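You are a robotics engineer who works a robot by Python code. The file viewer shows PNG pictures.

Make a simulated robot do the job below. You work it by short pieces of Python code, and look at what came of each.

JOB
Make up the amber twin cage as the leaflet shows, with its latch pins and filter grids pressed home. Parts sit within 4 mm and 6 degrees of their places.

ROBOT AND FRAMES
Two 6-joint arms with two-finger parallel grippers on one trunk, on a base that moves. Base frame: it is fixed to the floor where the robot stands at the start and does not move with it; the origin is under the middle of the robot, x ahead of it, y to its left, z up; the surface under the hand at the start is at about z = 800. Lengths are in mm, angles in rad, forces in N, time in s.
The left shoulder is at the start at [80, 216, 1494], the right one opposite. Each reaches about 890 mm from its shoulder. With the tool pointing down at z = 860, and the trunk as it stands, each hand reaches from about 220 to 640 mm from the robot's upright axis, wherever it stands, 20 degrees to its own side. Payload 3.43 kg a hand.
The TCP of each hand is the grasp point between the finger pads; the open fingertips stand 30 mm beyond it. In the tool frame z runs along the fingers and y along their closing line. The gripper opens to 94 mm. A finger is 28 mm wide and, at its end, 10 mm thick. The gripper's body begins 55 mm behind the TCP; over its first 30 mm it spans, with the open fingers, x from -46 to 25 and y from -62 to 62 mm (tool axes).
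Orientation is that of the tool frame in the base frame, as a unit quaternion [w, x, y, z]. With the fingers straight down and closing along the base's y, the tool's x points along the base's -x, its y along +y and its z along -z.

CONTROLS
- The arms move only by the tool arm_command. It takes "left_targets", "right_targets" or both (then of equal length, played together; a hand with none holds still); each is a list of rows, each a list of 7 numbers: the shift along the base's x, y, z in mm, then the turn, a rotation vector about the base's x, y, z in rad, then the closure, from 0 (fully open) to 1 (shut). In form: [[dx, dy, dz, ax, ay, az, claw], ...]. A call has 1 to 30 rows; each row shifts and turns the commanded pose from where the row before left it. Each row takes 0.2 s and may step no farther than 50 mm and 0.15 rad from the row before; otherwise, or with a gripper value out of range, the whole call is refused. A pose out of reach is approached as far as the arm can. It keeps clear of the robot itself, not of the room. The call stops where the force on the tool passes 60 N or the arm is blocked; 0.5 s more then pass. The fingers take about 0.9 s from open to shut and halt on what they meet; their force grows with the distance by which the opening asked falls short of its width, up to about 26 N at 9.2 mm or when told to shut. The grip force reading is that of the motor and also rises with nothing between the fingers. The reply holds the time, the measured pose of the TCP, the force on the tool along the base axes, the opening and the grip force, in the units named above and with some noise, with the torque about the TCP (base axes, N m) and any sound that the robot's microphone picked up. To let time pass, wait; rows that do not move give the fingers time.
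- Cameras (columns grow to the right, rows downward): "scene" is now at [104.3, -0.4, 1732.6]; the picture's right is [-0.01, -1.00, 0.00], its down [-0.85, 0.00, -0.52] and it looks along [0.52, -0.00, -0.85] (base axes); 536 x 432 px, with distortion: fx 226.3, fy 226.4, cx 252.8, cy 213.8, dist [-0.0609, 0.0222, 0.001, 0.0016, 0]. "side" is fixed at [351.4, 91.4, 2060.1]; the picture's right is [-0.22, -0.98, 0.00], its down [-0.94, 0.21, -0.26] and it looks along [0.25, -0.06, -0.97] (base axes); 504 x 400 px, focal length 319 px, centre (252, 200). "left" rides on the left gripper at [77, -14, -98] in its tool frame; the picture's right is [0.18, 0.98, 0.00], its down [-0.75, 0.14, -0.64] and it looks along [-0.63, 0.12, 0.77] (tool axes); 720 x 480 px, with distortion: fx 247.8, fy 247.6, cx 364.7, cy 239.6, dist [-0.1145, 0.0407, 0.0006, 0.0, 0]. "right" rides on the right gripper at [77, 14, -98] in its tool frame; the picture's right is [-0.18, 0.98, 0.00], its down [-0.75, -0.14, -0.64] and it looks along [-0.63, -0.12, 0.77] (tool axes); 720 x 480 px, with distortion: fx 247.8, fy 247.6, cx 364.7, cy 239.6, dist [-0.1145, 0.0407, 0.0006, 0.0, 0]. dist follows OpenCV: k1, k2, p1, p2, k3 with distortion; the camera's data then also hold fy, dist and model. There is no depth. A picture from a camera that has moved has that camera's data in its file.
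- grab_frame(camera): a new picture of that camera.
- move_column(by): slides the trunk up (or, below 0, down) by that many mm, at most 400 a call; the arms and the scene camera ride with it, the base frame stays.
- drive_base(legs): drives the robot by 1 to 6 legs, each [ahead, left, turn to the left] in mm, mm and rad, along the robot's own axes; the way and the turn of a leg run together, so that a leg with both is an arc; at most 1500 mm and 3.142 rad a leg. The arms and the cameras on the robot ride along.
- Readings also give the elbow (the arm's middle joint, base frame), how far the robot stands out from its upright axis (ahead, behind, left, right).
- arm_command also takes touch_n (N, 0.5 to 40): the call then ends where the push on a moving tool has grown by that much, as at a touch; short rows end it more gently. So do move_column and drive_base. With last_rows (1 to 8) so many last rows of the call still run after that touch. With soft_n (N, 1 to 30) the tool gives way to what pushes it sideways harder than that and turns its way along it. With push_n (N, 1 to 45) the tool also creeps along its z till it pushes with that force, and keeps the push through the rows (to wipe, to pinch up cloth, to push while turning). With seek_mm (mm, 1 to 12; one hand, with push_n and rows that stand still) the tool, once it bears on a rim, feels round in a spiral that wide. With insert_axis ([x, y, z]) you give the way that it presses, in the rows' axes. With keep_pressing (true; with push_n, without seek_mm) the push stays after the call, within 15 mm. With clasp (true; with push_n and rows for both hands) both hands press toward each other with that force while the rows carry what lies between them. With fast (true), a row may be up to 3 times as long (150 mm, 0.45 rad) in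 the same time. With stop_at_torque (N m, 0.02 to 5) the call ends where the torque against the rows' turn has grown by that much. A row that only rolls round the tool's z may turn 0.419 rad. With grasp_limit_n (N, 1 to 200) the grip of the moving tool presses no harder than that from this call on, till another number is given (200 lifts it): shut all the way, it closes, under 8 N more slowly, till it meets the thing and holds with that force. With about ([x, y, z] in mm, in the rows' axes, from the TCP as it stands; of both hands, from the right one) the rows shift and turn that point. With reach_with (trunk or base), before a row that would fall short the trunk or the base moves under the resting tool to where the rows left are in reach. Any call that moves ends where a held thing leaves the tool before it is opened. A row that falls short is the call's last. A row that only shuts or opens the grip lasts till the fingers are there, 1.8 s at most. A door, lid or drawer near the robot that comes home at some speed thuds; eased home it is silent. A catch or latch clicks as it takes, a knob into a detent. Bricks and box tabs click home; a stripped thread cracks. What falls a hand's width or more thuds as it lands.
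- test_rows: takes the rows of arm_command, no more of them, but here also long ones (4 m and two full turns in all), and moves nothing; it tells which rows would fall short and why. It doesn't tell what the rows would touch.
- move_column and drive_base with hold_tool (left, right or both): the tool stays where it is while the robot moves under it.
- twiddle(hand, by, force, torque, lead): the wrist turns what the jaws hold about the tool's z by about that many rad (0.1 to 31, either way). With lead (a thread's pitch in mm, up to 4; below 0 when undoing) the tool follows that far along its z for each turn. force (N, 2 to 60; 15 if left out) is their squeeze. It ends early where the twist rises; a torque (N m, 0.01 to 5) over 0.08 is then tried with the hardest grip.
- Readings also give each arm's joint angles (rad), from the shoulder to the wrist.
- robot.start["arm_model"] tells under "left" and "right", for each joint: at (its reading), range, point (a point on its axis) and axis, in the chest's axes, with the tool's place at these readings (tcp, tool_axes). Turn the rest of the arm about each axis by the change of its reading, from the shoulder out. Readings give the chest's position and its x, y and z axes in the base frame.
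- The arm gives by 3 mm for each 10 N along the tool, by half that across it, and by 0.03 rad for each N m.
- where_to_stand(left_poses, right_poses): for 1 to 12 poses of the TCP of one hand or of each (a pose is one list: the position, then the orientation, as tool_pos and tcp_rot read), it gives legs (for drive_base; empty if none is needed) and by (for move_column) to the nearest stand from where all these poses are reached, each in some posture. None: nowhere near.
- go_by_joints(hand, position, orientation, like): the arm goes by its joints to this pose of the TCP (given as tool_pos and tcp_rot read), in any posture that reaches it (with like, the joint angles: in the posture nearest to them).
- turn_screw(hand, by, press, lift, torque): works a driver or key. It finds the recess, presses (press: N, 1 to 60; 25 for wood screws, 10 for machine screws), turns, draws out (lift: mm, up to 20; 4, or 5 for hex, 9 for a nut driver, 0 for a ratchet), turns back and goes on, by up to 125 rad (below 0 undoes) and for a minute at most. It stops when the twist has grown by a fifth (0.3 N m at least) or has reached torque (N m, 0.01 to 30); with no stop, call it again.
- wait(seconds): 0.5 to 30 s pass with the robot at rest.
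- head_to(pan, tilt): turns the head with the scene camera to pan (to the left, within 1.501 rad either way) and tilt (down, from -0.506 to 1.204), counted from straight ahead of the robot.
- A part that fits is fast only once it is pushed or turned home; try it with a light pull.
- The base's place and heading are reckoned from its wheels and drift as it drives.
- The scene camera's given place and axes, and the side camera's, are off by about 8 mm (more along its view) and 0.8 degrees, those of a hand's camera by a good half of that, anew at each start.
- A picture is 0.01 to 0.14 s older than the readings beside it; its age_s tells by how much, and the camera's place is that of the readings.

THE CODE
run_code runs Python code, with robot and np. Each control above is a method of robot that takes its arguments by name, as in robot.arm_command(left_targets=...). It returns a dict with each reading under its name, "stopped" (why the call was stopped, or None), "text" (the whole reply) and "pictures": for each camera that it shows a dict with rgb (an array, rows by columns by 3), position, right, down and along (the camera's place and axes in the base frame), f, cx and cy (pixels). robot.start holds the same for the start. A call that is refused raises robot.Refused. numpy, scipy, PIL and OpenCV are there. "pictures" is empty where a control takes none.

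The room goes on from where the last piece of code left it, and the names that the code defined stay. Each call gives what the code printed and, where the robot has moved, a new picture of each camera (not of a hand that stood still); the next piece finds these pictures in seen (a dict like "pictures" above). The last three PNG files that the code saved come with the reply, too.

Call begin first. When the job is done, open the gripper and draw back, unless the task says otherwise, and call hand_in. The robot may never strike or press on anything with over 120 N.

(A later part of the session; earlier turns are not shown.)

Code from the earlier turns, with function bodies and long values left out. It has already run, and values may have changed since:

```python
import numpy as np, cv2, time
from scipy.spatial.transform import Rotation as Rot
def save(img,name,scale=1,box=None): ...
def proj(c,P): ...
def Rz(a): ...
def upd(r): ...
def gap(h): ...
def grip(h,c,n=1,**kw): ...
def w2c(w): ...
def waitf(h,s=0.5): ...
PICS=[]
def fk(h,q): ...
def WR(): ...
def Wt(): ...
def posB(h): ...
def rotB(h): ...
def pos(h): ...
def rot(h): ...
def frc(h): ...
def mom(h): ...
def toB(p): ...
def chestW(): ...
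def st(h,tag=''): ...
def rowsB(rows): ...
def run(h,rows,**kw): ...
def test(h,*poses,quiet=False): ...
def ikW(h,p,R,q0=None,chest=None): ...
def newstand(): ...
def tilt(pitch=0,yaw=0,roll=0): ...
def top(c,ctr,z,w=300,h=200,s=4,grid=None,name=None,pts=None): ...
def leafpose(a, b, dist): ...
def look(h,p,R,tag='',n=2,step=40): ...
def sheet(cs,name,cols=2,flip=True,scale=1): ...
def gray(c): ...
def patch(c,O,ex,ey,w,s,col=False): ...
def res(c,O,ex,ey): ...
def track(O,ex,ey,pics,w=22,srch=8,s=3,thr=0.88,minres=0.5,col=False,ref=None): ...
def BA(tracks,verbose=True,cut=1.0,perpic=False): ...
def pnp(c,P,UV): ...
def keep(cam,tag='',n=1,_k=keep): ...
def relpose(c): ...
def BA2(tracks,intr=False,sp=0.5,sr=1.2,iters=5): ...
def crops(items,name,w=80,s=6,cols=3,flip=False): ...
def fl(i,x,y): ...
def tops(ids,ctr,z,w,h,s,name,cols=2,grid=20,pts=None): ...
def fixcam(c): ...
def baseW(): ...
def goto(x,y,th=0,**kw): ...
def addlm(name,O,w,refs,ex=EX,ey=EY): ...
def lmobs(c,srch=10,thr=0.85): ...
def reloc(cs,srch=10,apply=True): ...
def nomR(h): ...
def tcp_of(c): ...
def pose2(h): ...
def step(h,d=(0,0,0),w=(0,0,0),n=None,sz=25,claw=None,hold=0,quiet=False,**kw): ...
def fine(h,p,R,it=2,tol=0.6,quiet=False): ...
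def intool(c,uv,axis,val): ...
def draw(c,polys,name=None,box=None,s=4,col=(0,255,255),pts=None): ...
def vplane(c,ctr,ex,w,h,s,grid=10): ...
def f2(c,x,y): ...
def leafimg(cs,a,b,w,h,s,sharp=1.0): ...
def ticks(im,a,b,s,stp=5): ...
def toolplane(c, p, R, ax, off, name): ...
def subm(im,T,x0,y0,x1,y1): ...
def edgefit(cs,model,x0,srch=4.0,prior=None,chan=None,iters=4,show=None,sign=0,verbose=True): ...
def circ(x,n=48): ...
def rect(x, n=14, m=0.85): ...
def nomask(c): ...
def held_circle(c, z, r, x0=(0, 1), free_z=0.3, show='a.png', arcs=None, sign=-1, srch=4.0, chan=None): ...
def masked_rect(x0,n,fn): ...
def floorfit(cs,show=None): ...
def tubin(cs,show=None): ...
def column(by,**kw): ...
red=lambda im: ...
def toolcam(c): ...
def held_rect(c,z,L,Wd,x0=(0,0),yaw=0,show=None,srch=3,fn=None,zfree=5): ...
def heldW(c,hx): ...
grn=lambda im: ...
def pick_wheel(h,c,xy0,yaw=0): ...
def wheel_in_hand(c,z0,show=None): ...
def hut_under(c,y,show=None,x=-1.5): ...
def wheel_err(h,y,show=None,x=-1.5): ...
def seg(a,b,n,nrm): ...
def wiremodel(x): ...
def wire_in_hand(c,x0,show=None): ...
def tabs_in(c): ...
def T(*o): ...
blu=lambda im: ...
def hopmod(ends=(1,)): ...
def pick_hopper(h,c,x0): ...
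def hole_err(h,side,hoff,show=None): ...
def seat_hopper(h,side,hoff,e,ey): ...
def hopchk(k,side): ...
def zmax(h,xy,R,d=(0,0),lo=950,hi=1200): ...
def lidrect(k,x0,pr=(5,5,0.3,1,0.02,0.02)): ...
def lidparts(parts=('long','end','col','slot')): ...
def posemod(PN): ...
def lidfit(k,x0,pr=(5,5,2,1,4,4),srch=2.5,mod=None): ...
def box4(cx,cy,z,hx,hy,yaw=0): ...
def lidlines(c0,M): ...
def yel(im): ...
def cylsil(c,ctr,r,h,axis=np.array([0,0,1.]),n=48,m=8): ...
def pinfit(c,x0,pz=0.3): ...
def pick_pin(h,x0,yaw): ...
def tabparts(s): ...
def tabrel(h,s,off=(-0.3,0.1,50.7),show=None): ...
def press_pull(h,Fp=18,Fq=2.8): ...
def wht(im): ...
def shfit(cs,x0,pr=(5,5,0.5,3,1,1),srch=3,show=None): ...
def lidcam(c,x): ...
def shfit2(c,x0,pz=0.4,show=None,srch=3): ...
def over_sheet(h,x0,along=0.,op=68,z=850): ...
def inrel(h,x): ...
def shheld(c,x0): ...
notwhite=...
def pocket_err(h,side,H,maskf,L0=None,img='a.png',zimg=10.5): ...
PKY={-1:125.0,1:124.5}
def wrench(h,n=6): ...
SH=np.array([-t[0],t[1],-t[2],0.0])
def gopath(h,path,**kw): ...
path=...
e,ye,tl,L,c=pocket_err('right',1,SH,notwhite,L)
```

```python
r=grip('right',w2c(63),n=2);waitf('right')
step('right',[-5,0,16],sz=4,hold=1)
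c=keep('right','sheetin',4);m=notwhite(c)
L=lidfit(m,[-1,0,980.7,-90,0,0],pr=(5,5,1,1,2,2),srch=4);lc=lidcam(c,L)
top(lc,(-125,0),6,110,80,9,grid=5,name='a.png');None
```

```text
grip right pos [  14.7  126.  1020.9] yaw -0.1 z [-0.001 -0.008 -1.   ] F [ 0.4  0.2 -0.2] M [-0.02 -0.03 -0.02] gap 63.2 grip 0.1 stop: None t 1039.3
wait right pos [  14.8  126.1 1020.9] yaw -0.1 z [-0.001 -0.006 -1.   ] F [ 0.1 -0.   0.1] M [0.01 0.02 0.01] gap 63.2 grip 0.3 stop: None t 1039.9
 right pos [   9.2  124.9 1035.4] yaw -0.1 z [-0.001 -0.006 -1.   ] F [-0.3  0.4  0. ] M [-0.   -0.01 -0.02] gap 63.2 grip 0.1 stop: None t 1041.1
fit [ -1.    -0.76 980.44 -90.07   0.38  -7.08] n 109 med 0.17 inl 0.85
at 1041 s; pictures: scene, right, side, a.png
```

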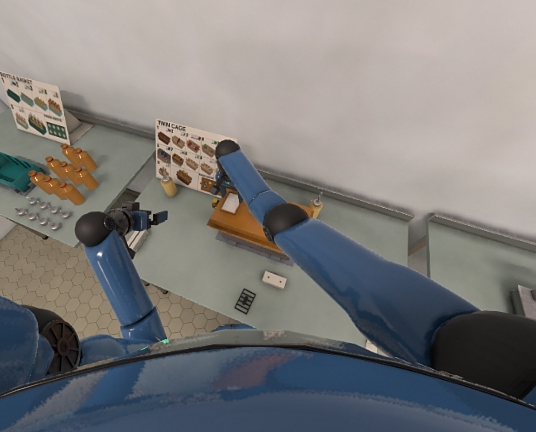

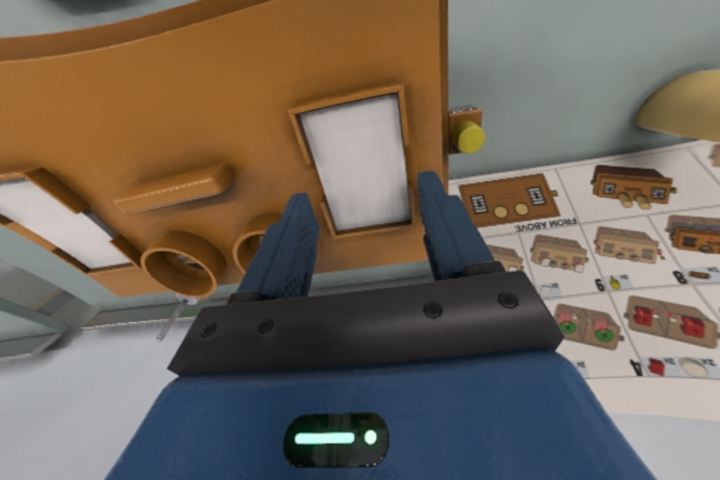

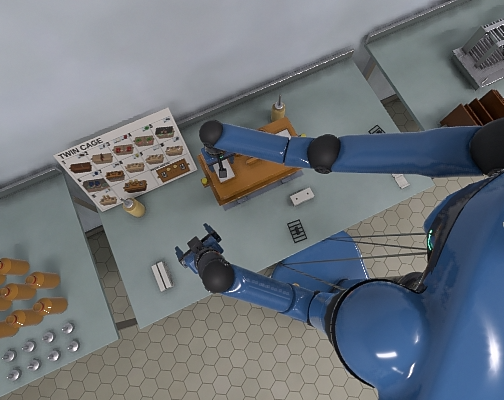

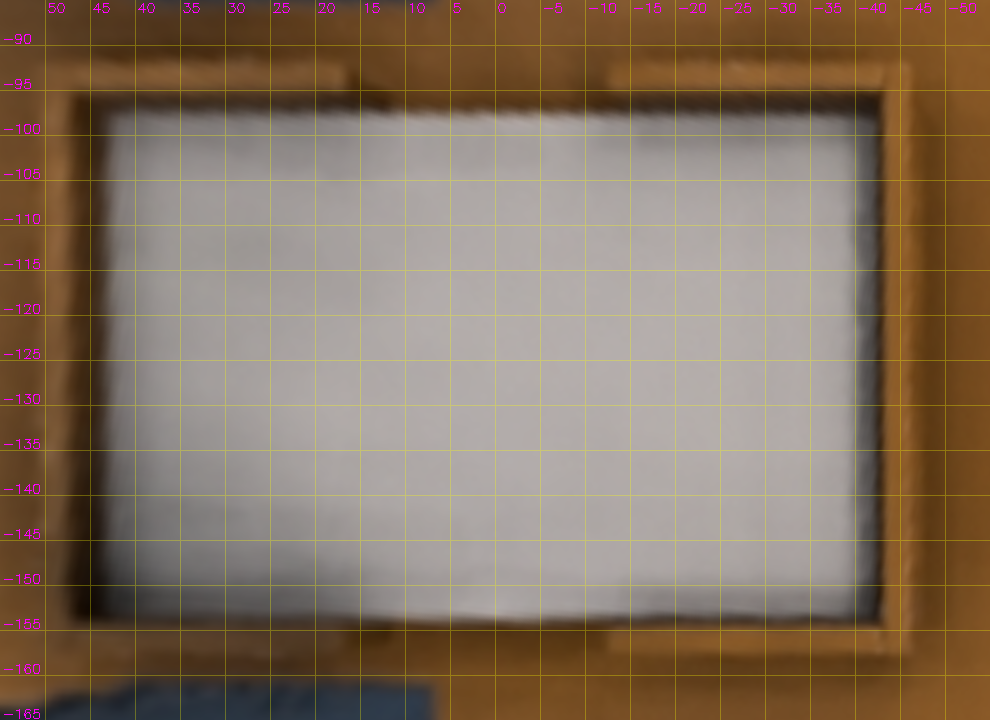

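```python
tops([255,253,260],(-65,-575),804,110,120,5.5,'a.png',cols=3,grid=10)
tops([239,241,225],(-283,-45),804,110,120,5.5,'b.png',cols=3,grid=10)
crops([(PICS[260],(175,160)),(PICS[241],(160,70))],'c.png',w=190,s=4,cols=2)
```

```text
at 1041 s; pictures: a.png, b.png, c.png
```

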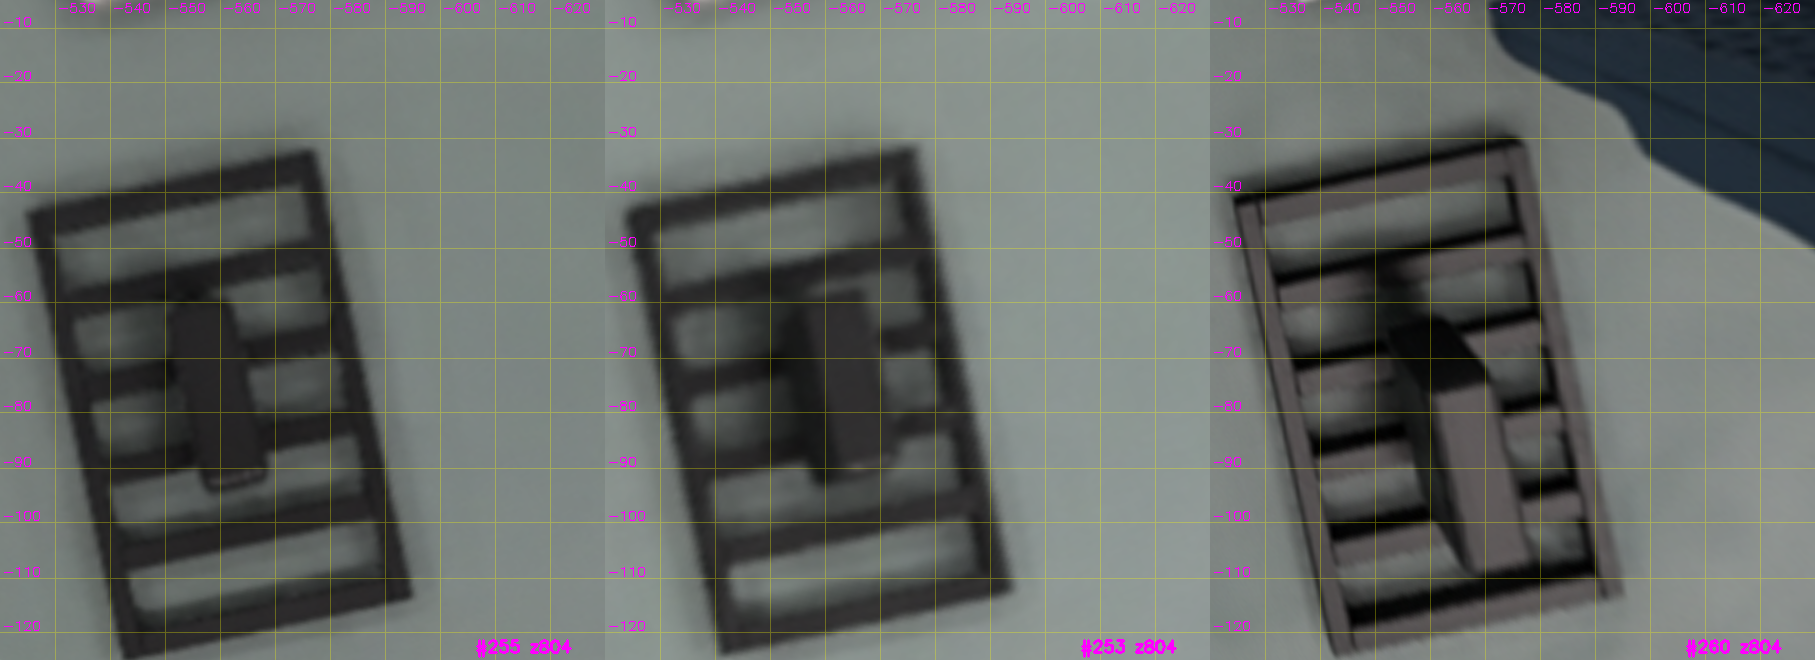

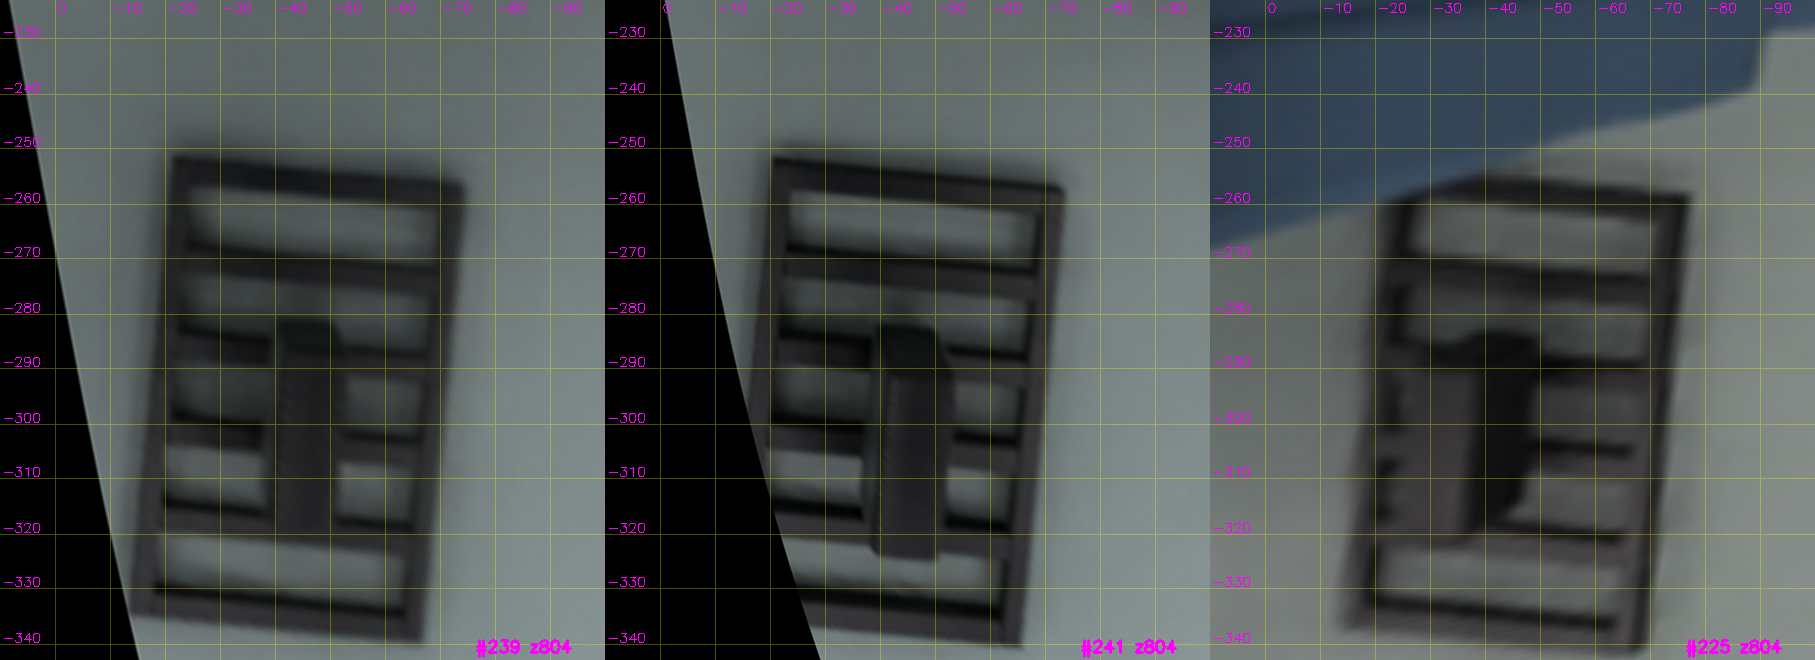

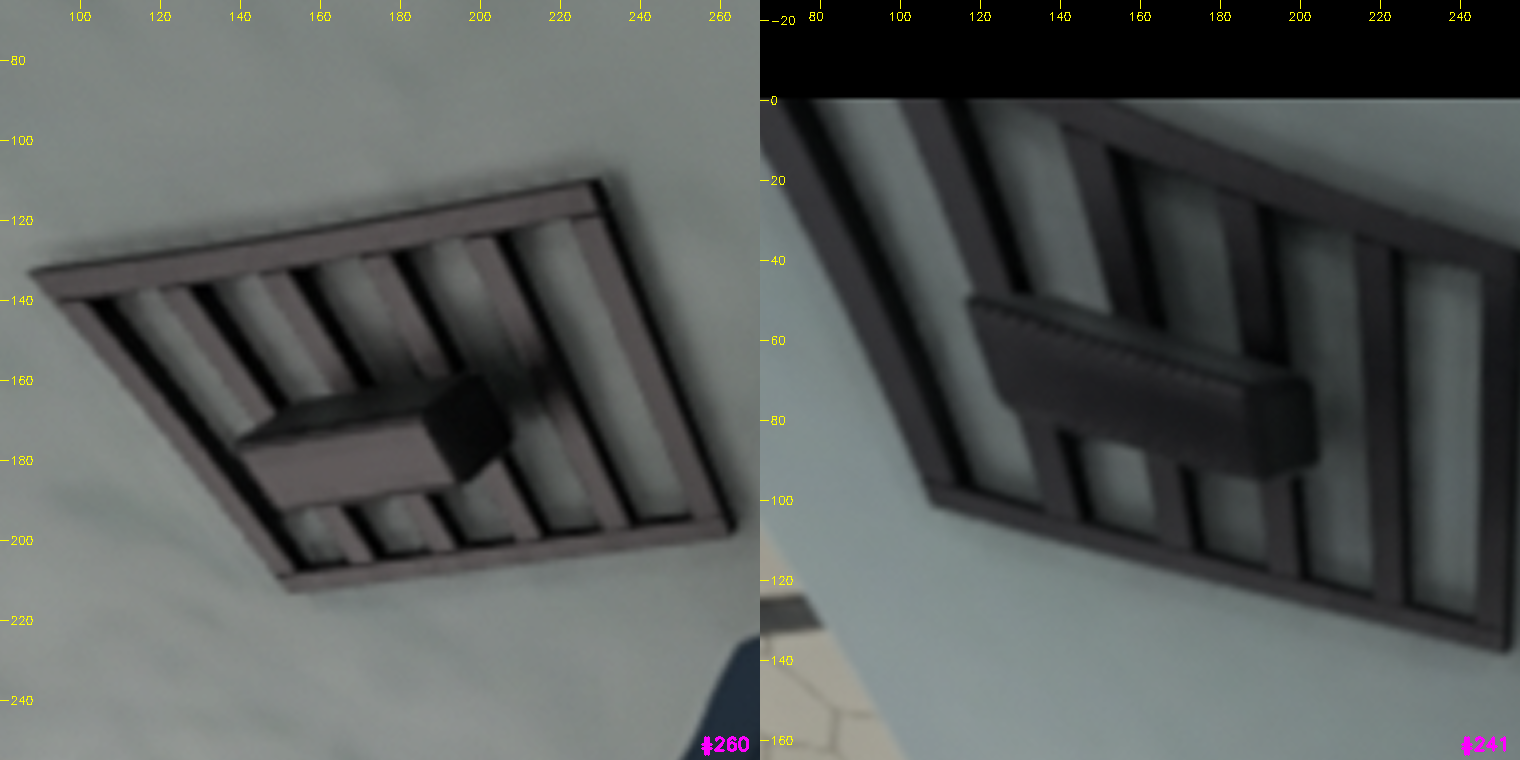

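```python
def gry(im): return im.astype(np.float32).mean(2)
def gridmod(c,x0):
    """outer outline of the grid: top edges on the far sides, foot edges on the sides that face the camera"""
    R=Rz(np.radians(x0[3]));v=R.T@(c['position']-np.array(x0[:3]))
    P,N=rect([0,0,0,0,1,1],n=20,m=0.85)
    def mod(x):
        Q=P*[x[4],x[5],0];near=((v-Q)*N).sum(1)>0;Q=Q+np.where(near,-3.0,0)[:,None]*[0,0,1]
        R=Rz(np.radians(x[3]));return Q@R.T+x[:3],N@R.T
    return mod
def gridfit(c,x0,pz=0.5,ps=0.05,srch=3,show=None):
    return edgefit([c],gridmod(c,x0),list(x0),prior=[5,5,pz,3,ps,ps],srch=srch,chan=gry,sign=1,show=show)
for i in (255,260,262): gridfit(PICS[i],[-78.5,-559.5,803.5,12,83,53],pz=0.2,ps=2)
for i in (239,225): gridfit(PICS[i],[-295.5,-44,803.5,-5.5,83,53],pz=0.2,ps=2)
path=[((-85,60,1040),tilt(0,0)),((-100,-100,1038),tilt(0,0)),((-90,-270,1033),tilt(0,0)),((-70,-420,990),tilt(0,5)),((-78.5,-559.5,900),tilt(0,12))]
if gopath('right',path,claw=w2c(30)):
    upd(robot.wait(seconds=0.5));c=keep('right','grid',3);x=gridfit(c,[-78.5,-559.5,803.5,12,83,53],pz=0.2,ps=2,show='a.png')
```

```text
fit [ -78.42 -559.8   803.51   12.29   84.14   54.06] n 80 med 0.06 inl 1.0
fit [ -78.43 -558.33  803.5    12.31   84.75   50.8 ] n 80 med 0.05 inl 1.0
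fit [ -77.34 -557.5   803.49   12.4    80.93   51.13] n 78 med 0.05 inl 0.99
fit [-296.1   -44.08  803.51   -5.6    83.84   53.87] n 80 med 0.07 inl 1.0
fit [-294.92  -44.32  803.5    -4.47   82.95   53.02] n 6 med 0.13 inl 1.0
right 9 rows: every row is in reach
 right pos [ -78.8 -557.8  902.2] yaw 12.1 z [ 0.006 -0.01  -1.   ] F [-0.9  0.5 -0.4] M [0.01 0.03 0.03] gap 30.1 grip 0.0 stop: None t 1048.2
fit [ -78.81 -557.74  803.5    12.29   83.28   53.51] n 71 med 0.08 inl 1.0
at 1049 s; pictures: scene, right, side, a.png
```

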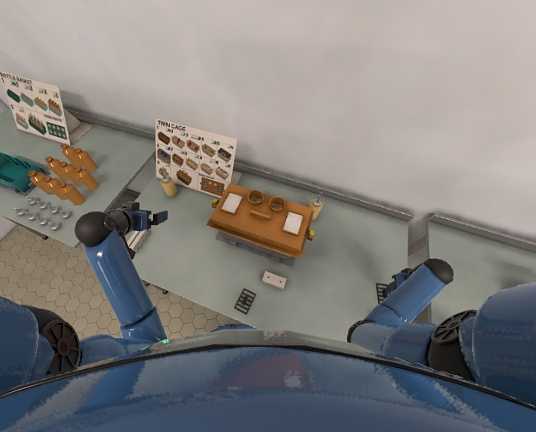

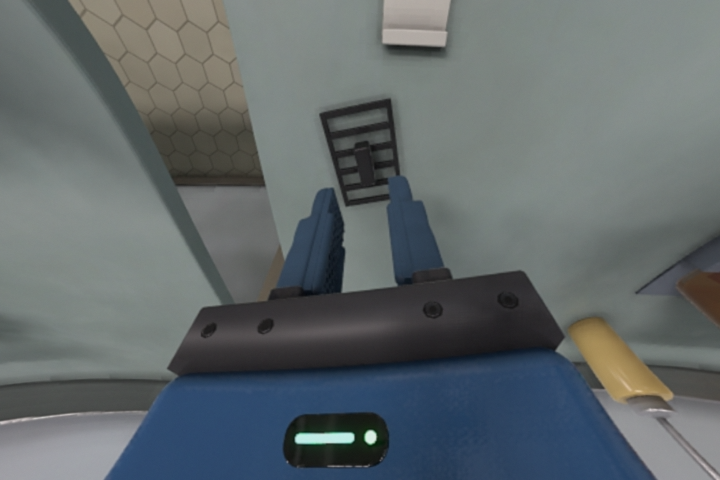

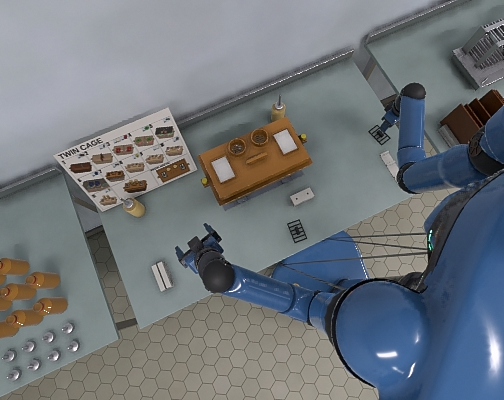

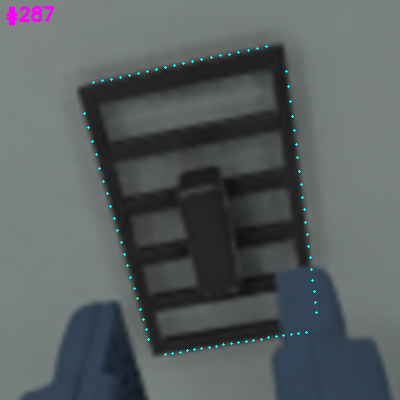

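```python
def fingermask(c,gp):
    """mask without the two fingers (box model) and the hand's body"""
    d=dict(c);m=np.full((480,720),255,np.uint8);p,R=tcp_of(c)
    for s in(1,-1):
        for (z0,z1,th,hw) in((-14,30.5,10.5,14.5),(-60,-14,19,16)):
            P=np.array([[a,s*(gp/2+b),z] for a in(-hw,hw) for b in(-0.8,th+0.8) for z in(z0,z1)])
            uv=proj(c,p+P@R.T);cv2.fillConvexPoly(m,cv2.convexHull(uv.round().astype(np.int32)),0)
    m=cv2.erode(m,np.ones((5,5),np.uint8));m[268:]=0;d['mask']=m;return d
def over_grid(h,x):
    x=np.array(x,float);x[4:]=[83.5,53.6];c=PICS[-1]
    for zt in (56.5,33.0):
        p,Rc=tcp_of(c);off=Rc@np.array([0,-0.9 if h=='left' else 0.1,0])
        step(h,[x[0]-p[0]+off[0],x[1]-p[1]+off[1],x[2]+zt-p[2]],w=Rot.from_matrix(tilt(0,x[3])@Rc.T).as_rotvec(),sz=6,touch_n=3,hold=2)
        c=keep(h,'grid',3);x=gridfit(fingermask(c,gap(h)),x);p,Rc=tcp_of(c);t=Rc.T@(x[:3]-p)
        print(' grid in tool',t.round(2),'yaw err',round(x[3]-np.degrees(np.arctan2(-Rc[0,1],Rc[1,1])),2))
    return c,x,t
c,x,t=over_grid('right',x)
top(toolcam(c),(0,0),-t[2],80,110,7,grid=5,name='a.png');None
```

```text
right pos [ -79.  -558.   862.5] yaw 12.2 z [ 0.002  0.002 -1.   ] F [-0.   0.2  0.4] M [ 0.02  0.01 -0.01] gap 30.1 grip 0.0 stop: None t 1051.0
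fit [ -77.54 -559.18  804.68   12.34   83.5    53.61] n 51 med 0.07 inl 1.0
 grid in tool [-0.66  0.37 57.15] yaw err 0.19
 right pos [ -77.9 -559.4  837.8] yaw 12.3 z [ 0.     0.006 -1.   ] F [-0.2 -0.   0. ] M [ 0.02 -0.   -0.02] gap 30.1 grip 0.0 stop: None t 1052.5
fit [ -77.49 -558.66  804.7    12.31   83.5    53.61] n 45 med 0.05 inl 1.0
 grid in tool [ 0.51  0.3  31.88] yaw err -0.19
at 1053 s; pictures: scene, right, side, a.png
```

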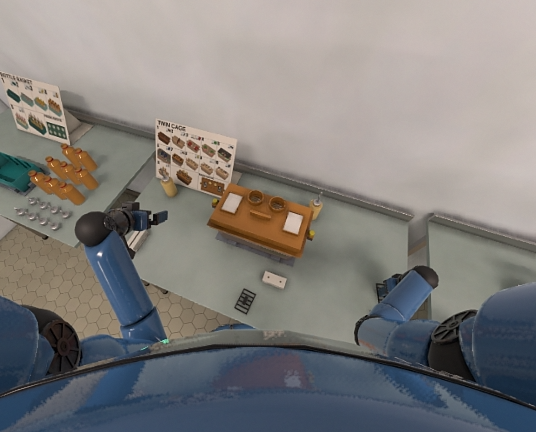

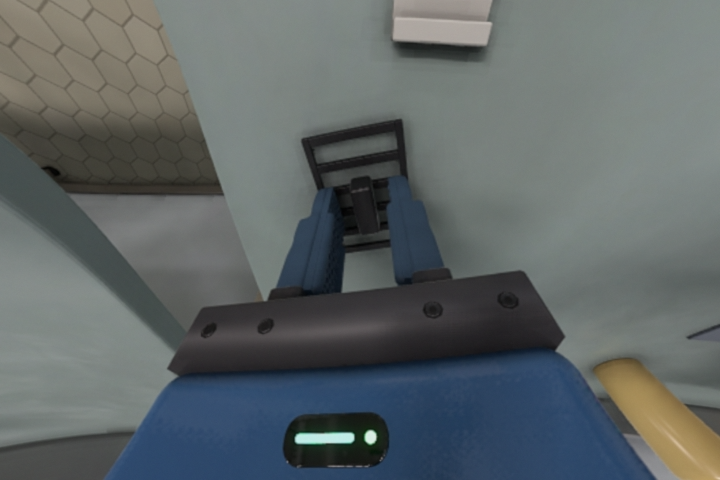

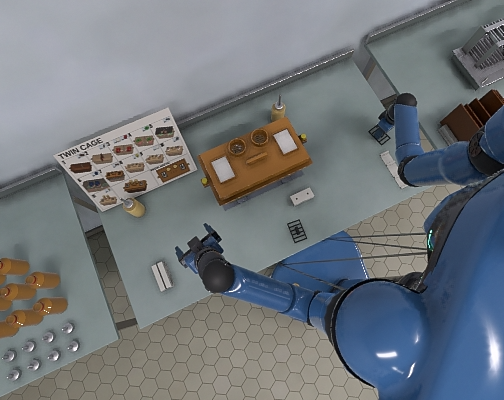

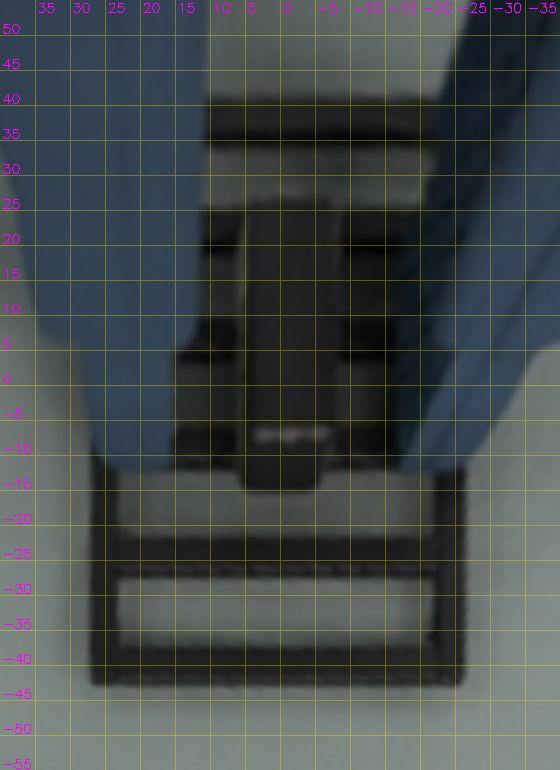

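```python
def lift_grid(h,x):
    grip(h,1.0,grasp_limit_n=200);waitf(h)
    c0=keep(h,'grid',3);x=gridfit(fingermask(c0,gap(h)+2),x);p,Rc=tcp_of(c0);t=Rc.T@(x[:3]-p);ye=x[3]-np.degrees(np.arctan2(-Rc[0,1],Rc[1,1]));print(t,ye)
    step(h,[0,0,40],sz=6);upd(robot.wait(seconds=0.5));c=keep(h,'gridheld',3)
    G=gridfit(toolcam(c)|{'mask':fingermask(c,gap(h)+2)['mask']},[-t[0],t[1],-t[2],ye,83.5,53.6])
    save(np.hstack([top(toolcam(k),(0,0),-t[2],80,110,7,grid=5) for k in (c0,c)]),'a.png');return G
GH=lift_grid('right',x)
```

```text
grip right pos [ -77.5 -559.5  837.3] yaw 12.3 z [ 0.     0.006 -1.   ] F [ 0.6 -0.7 -0.2] M [ 0.01 -0.03 -0.01] gap 11.0 grip 26.0 stop: None t 1053.5
wait right pos [ -77.4 -559.5  837.3] yaw 12.3 z [ 0.     0.006 -1.   ] F [ 0.8 -0.3  0.9] M [ 0.04 -0.03  0.03] gap 11.0 grip 26.8 stop: None t 1054.0
fit [ -78.47 -557.93  805.09   12.61   83.5    53.62] n 44 med 0.05 inl 1.0
[ 0.495 -0.11  31.896] 0.055395831537273565
 right pos [ -76.5 -560.5  878.2] yaw 12.3 z [ 0.     0.006 -1.   ] F [0.3 0.2 0.2] M [-0.01  0.   -0.01] gap 11.0 grip 26.5 stop: None t 1055.8
fit [ -0.45  -0.13 -31.86   0.03  83.5   53.6 ] n 44 med 0.06 inl 1.0
at 1056 s; pictures: scene, right, side, a.png
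```

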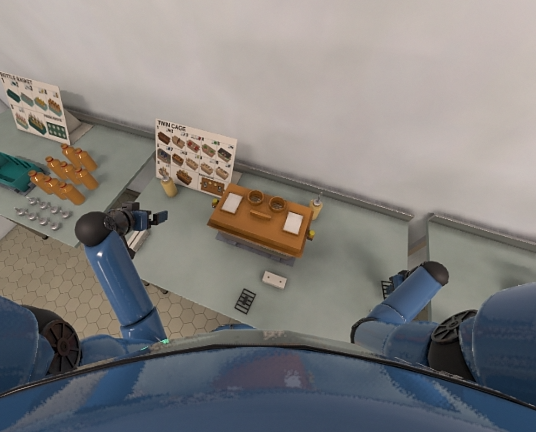

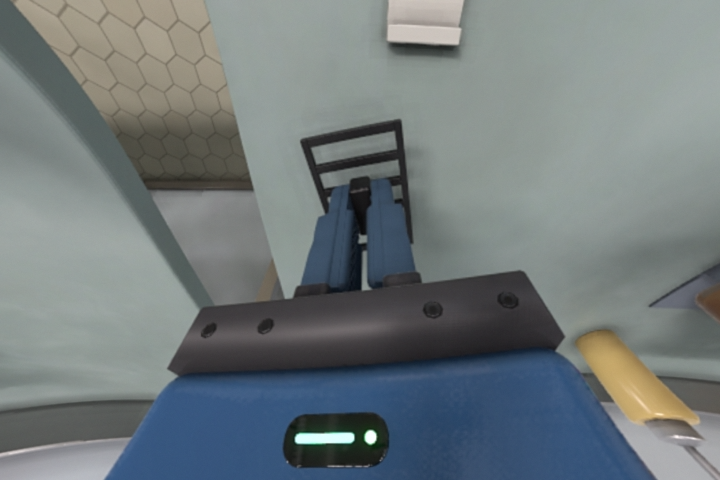

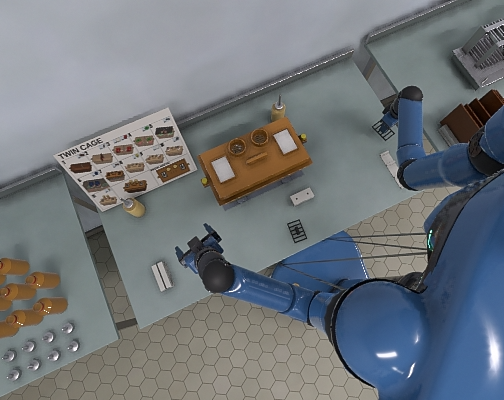

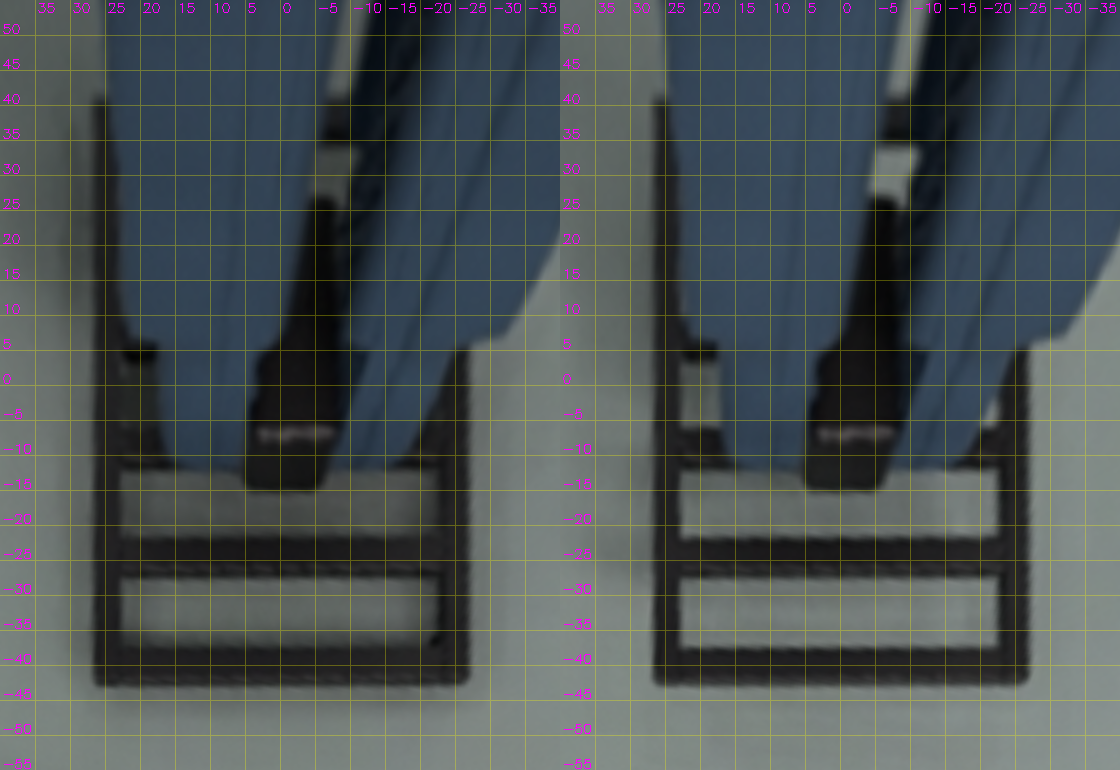

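```python
def notgrid(c):
    d=fingermask(c,gap(c['cam'] if 'cam' in c else HAND)+3);m=d['mask']
    uv=proj(toolcam(c),box4(GH[0],GH[1],GH[2],44,29));cv2.fillPoly(m,[uv.round().astype(np.int32)],0);cv2.polylines(m,[uv.round().astype(np.int32)],True,0,7)
    return d
HAND='right'
path=[((-50,-430,1000),tilt(0,5)),((-10,-290,1038),tilt(0,0)),((-0.5,-125,1040),tilt(0,0))]
if gopath('right',path,step=28):
    e,ye,tl,L,c=pocket_err('right',-1,GH,notgrid)
    step('right',[-e[0],-e[1],-(e[2]-16)],w=[-tl[0]*0.6,-tl[1]*0.6,-np.radians(ye)],sz=3,touch_n=2.5,hold=2)
    e,ye,tl,L,c=pocket_err('right',-1,GH,notgrid,L)
```

```text
right 6 rows: every row is in reach
   !! off target by [-3.537  2.604 -4.   ]
 right pos [  -2.  -124.9 1041.7] yaw -0.1 z [ 0.  0. -1.] F [-0.4 -0.1 -0.1] M [-0.02  0.01  0.  ] gap 11.0 grip 26.6 stop: None t 1061.9
fit [ -0.47   0.1  981.69 -89.85  -6.8    1.88] n 210 med 0.19 inl 0.9
held - pocket [-2.02 -0.19 28.08] yaw err -0.28 tilt mrad [-3.4 -6.1  0. ] tcp [  -1.7 -124.9 1041.4] F [-0.3 -0.7 -1.1]
 right pos [   1.4 -124.5 1030. ] yaw -0.1 z [ 0.  0. -1.] F [ 0.3 -0.4 -0.1] M [-0.02 -0.03  0.05] gap 11.0 grip 25.5 stop: None t 1063.9
fit [  0.05   1.75 980.41 -89.86  -5.01   0.17] n 187 med 0.17 inl 0.96
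held - pocket [ 0.95  0.77 16.81] yaw err -0.27 tilt mrad [-1.7 -3.8  0. ] tcp [   1.8 -122.3 1029.1] F [-0.3  0.4 -0.4]
at 1064 s; pictures: scene, right, side, a.png
```

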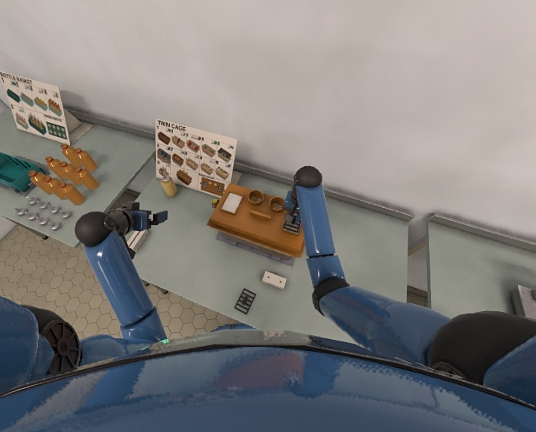

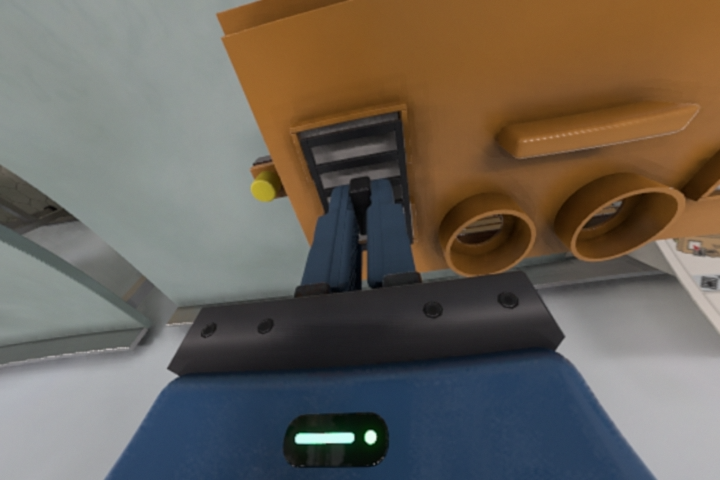

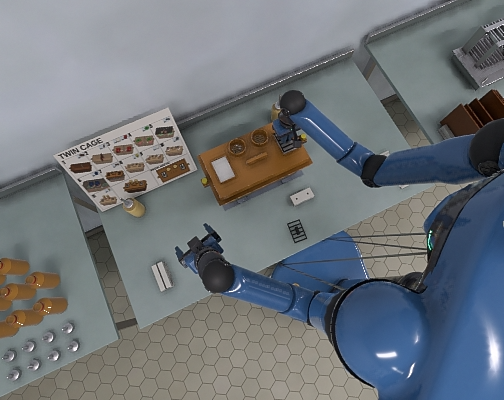

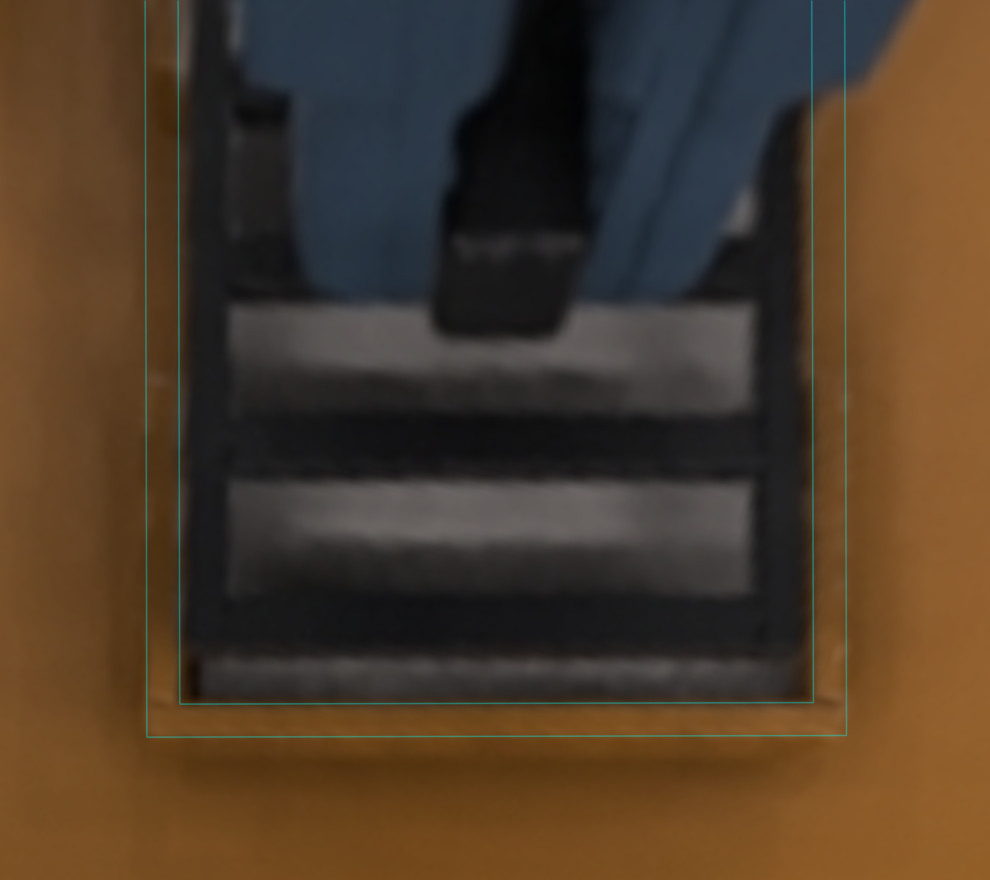

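```python
step('right',[-0.8*e[0],-0.8*e[1],-2],w=[0,0,0.003],touch_n=2.5,hold=2,quiet=True)
e,ye,tl,L,c=pocket_err('right',-1,GH,notgrid,L,img=None)
r=step('right',[-0.5*e[0],-0.5*e[1],-10],sz=0.8,touch_n=3);waitf('right')
e,ye,tl,L,c=pocket_err('right',-1,GH,notgrid,L)
```

```text
fit [ -2.    -0.12 981.11 -89.88  -3.91   0.29] n 179 med 0.16 inl 0.91
held - pocket [-0.33 -0.74 15.47] yaw err -0.23 tilt mrad [-1.8 -2.1  0. ] tcp [  -1.6 -125.7 1028.4] F [-0.4  0.2  0.2]
 right pos [  -0.1 -124.7 1022.6] yaw -0.1 z [ 0.  0. -1.] F [-0.8 -1.3 -0.6] M [ 0.02 -0.01  0.01] gap 11.0 grip 25.6 stop: stopped in row 9 (right hand): the force on the tool changed by as much as was asked; the commanded pose now lies on the row's line, as far along as the tool got t 1068.0
   >> heard: snap
   >> stopped in row 9 (right hand): the force on the tool changed by as much as was asked; the commanded pose now lies on the row's line, as far along as the tool got
wait right pos [  -0.1 -124.7 1022.6] yaw -0.1 z [ 0.  0. -1.] F [-0.5 -1.2 -1.1] M [-0.   -0.01  0.  ] gap 11.0 grip 26.3 stop: None t 1068.5
fit [ -0.24   0.65 981.1  -89.68  -3.03  -0.59] n 157 med 0.13 inl 0.94
held - pocket [-0.55  0.05  9.87] yaw err -0.28 tilt mrad [-1.4 -2.5  0. ] tcp [   0.4 -124.1 1022.9] F [-1.5 -0.7 -0.9]
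at 1069 s; pictures: scene, right, side, a.png
```

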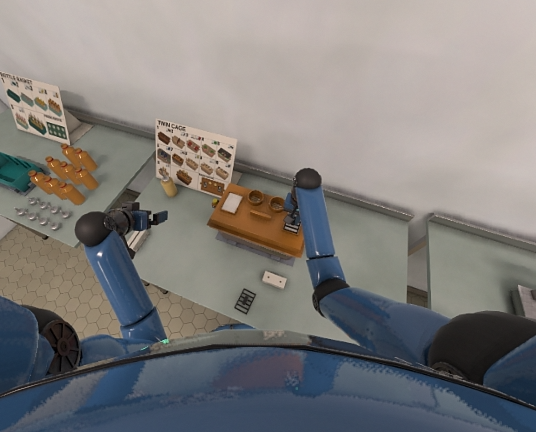

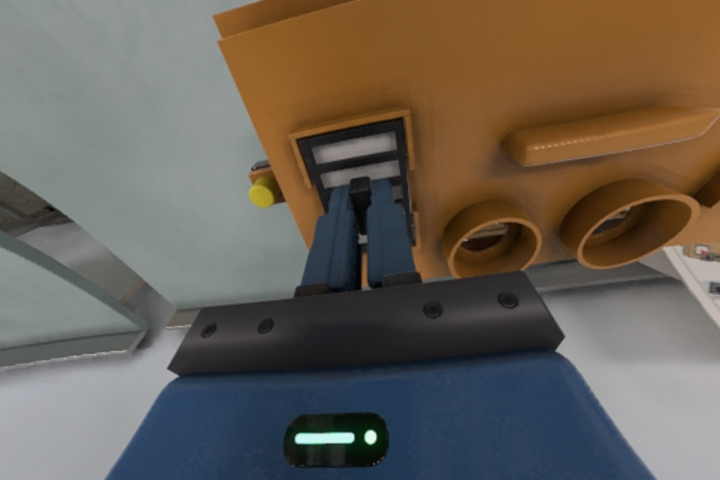

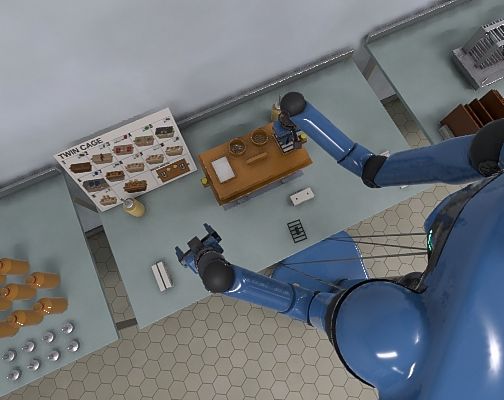

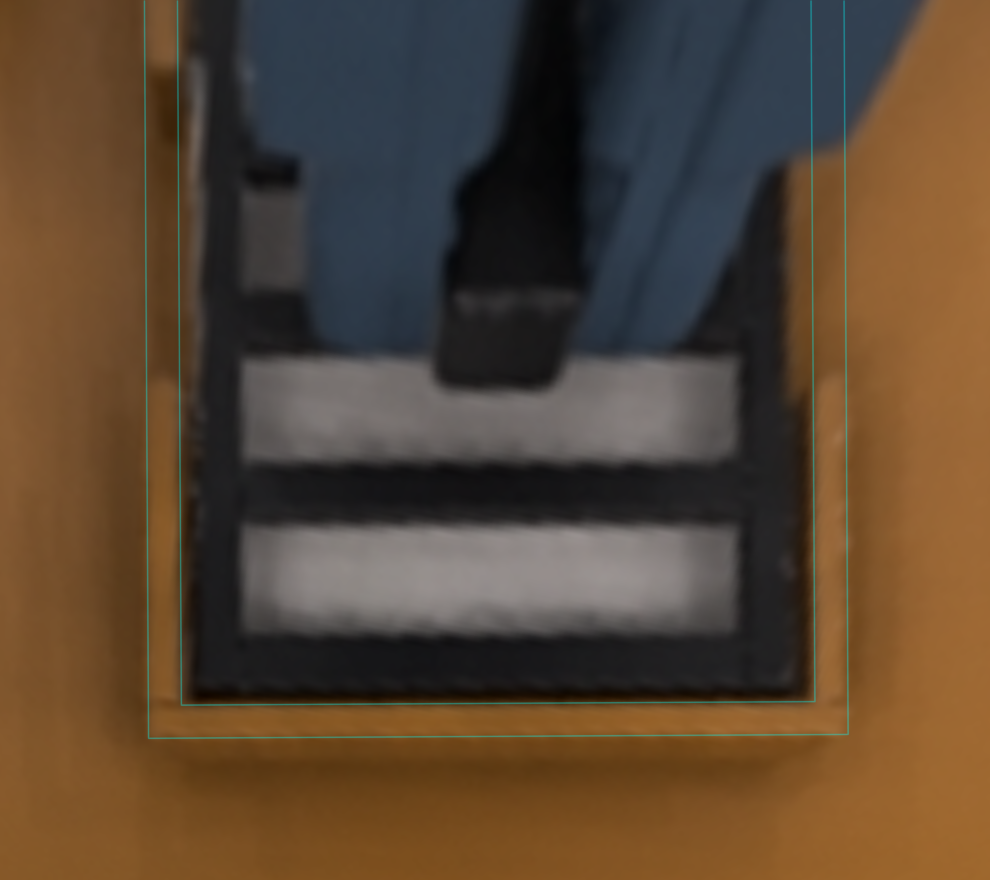

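```python
press_pull('right',18,2.0)
e,ye,tl,L,c=pocket_err('right',-1,GH,notgrid,L,img=None)
```

```text
press [  -0.1 -124.7 1022.6] [-1.1 -1.3  3.1] None
 press [  -0.1 -124.7 1022.6] [-0.9 -2.   5.1] None
 press [  -0.  -124.6 1022.6] [-0.5 -1.6  6.2] None
 press [  -0.  -124.6 1022.6] [-1.  -1.8 10.4] None
 press [  -0.  -124.6 1022.6] [-2.9 -2.4 12.8] None
 press [  -0.  -124.6 1022.5] [-0.5 -2.5 16.7] None
 press [  -0.  -124.6 1022.5] [-2.5 -1.8 19.4] None
 eased [  -0.  -124.6 1022.6] [ 0.5 -0.2  5.4]
 pull [  -0.  -124.6 1022.6] [1.2 0.3 4.6] None
 pull [  -0.  -124.6 1022.6] [1.7 0.9 2.2] None
 pull [  -0.  -124.6 1022.6] [-0.  -0.2  1.2] None
 pull [  -0.  -124.9 1022.6] [-1.2  0.5 -1.8] None
 pull [  -0.  -124.9 1022.6] [-2.   1.7 -1.9] None
 pull [  -0.1 -126.4 1023.4] [-0.7 -0.7 -4.7] None
 back [  -0.  -126.3 1023.4] [-1.5 -0.8  0.1]
fit [ -1.    -0.23 981.21 -89.75  -3.03   0.76] n 159 med 0.12 inl 0.95
held - pocket [-0.52  0.09  9.96] yaw err -0.29 tilt mrad [-2.3 -2.8  0. ] tcp [  -0.5 -125.  1022.9] F [-1.7 -0.9  0.5]
at 1081 s; pictures: scene, side
```

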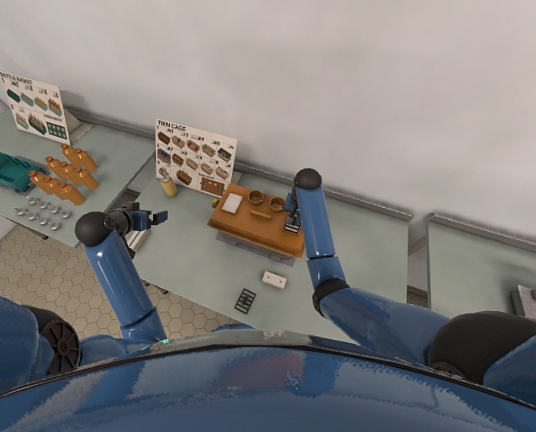

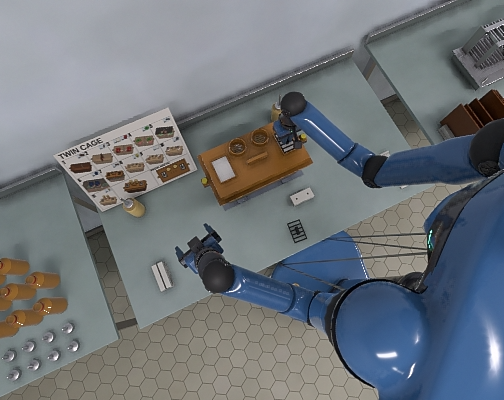

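```python
step('right',[0,0,-1],hold=1,quiet=True);grip('right',w2c(32));step('right',[0,0,24],sz=6,touch_n=6)
gopath('right',[((-20,-260,1046),tilt(0,0)),((-60,-380,1070),tilt(25,0))])
pl=[((-230,200,1060),tilt(15,0)),((-270,60,980),tilt(0,-5.6)),((-296,-44,900),tilt(0,-5.6))]
print(test('left',*pl,((-296,-44,836),tilt(0,-5.6))))
print(test('right',((-150,-200,1020),tilt(0,0)),((-296,-44,930),tilt(0,-5.6)),((-296,-44,836),tilt(0,-5.6))))
```

```text
grip right pos [  -0.  -126.2 1022. ] yaw -0.1 z [ 0.  0. -1.] F [-0.1 -0.3 -0.2] M [ 0.02 -0.03 -0.02] gap 31.8 grip 0.0 stop: None t 1082.1
 right pos [  -0.9 -125.4 1045.1] yaw -0.1 z [ 0.  0. -1.] F [-0.5  0.7  0.1] M [ 0.01 -0.02  0.01] gap 31.8 grip 0.0 stop: None t 1083.4
right 3 rows: every row is in reach
 right pos [ -60.3 -380.9 1072.6] yaw -0.0 z [ 0.417  0.    -0.909] F [-0.1 -0.8  0.5] M [-0.    0.02  0.01] gap 31.8 grip 0.0 stop: None t 1086.1
left 6 rows: every row is in reach
True
right 5 rows: every row is in reach
True
at 1086 s; pictures: scene, right, side
```

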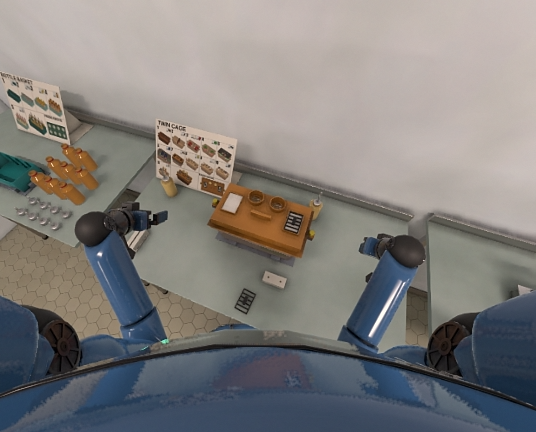

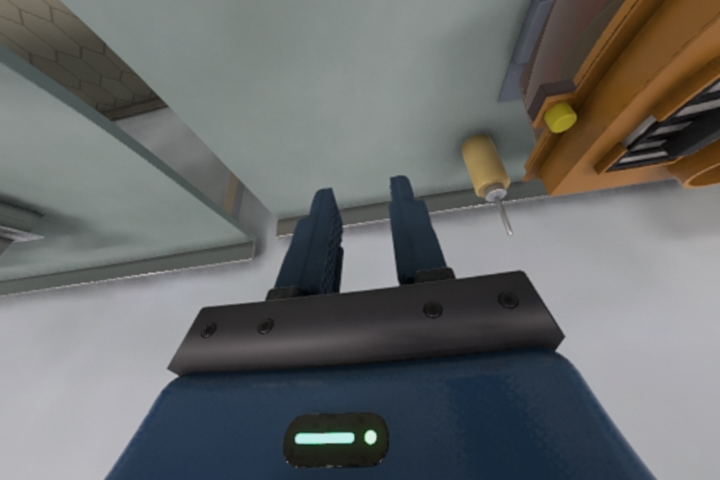

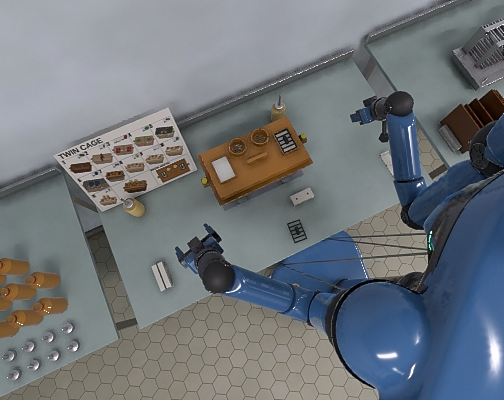

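```python
if gopath('left',pl,claw=w2c(30),step=30):
    upd(robot.wait(seconds=0.5));c=keep('left','grid',3);x=gridfit(fingermask(c,gap('left')),[-296,-44,804,-5.6,83.5,53.6],srch=5);x=gridfit(fingermask(c,gap('left')),x,show='b.png')
    c,x,t=over_grid('left',x)
    top(toolcam(c),(0,0),-t[2],80,110,7,grid=5,name='a.png')
```

```text
left 5 rows: every row is in reach
 left pos [-295.3  -46.6  897.3] yaw -5.7 z [-0.    -0.002 -1.   ] F [ 0.2 -1.1  0.5] M [-0.02 -0.03 -0.03] gap 30.1 grip 0.1 stop: None t 1090.9
fit [-295.68  -43.75  803.2    -5.66   83.5    53.59] n 63 med 0.05 inl 1.0
fit [-295.66  -43.74  803.14   -5.66   83.5    53.59] n 63 med 0.06 inl 1.0
 left pos [-294.8  -44.7  860.9] yaw -5.7 z [-0.001 -0.004 -1.   ] F [-0.8  0.3  0.1] M [0.01 0.01 0.01] gap 30.1 grip 0.1 stop: None t 1093.6
fit [-296.4   -45.08  804.06   -5.56   83.5    53.6 ] n 50 med 0.05 inl 1.0
 grid in tool [ 0.87  1.11 56.94] yaw err 0.07
 left pos [-295.4  -45.2  837.2] yaw -5.7 z [ 0.002  0.002 -1.   ] F [-0.1 -0.3  0.5] M [ 0.01  0.02 -0.03] gap 30.1 grip 0.0 stop: None t 1095.1
fit [-296.05  -43.99  803.26   -5.37   83.5    53.6 ] n 44 med 0.05 inl 1.0
 grid in tool [ 1.24  0.45 33.6 ] yaw err 0.2
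at 1095 s; pictures: scene, left, side, b.png, a.png
```

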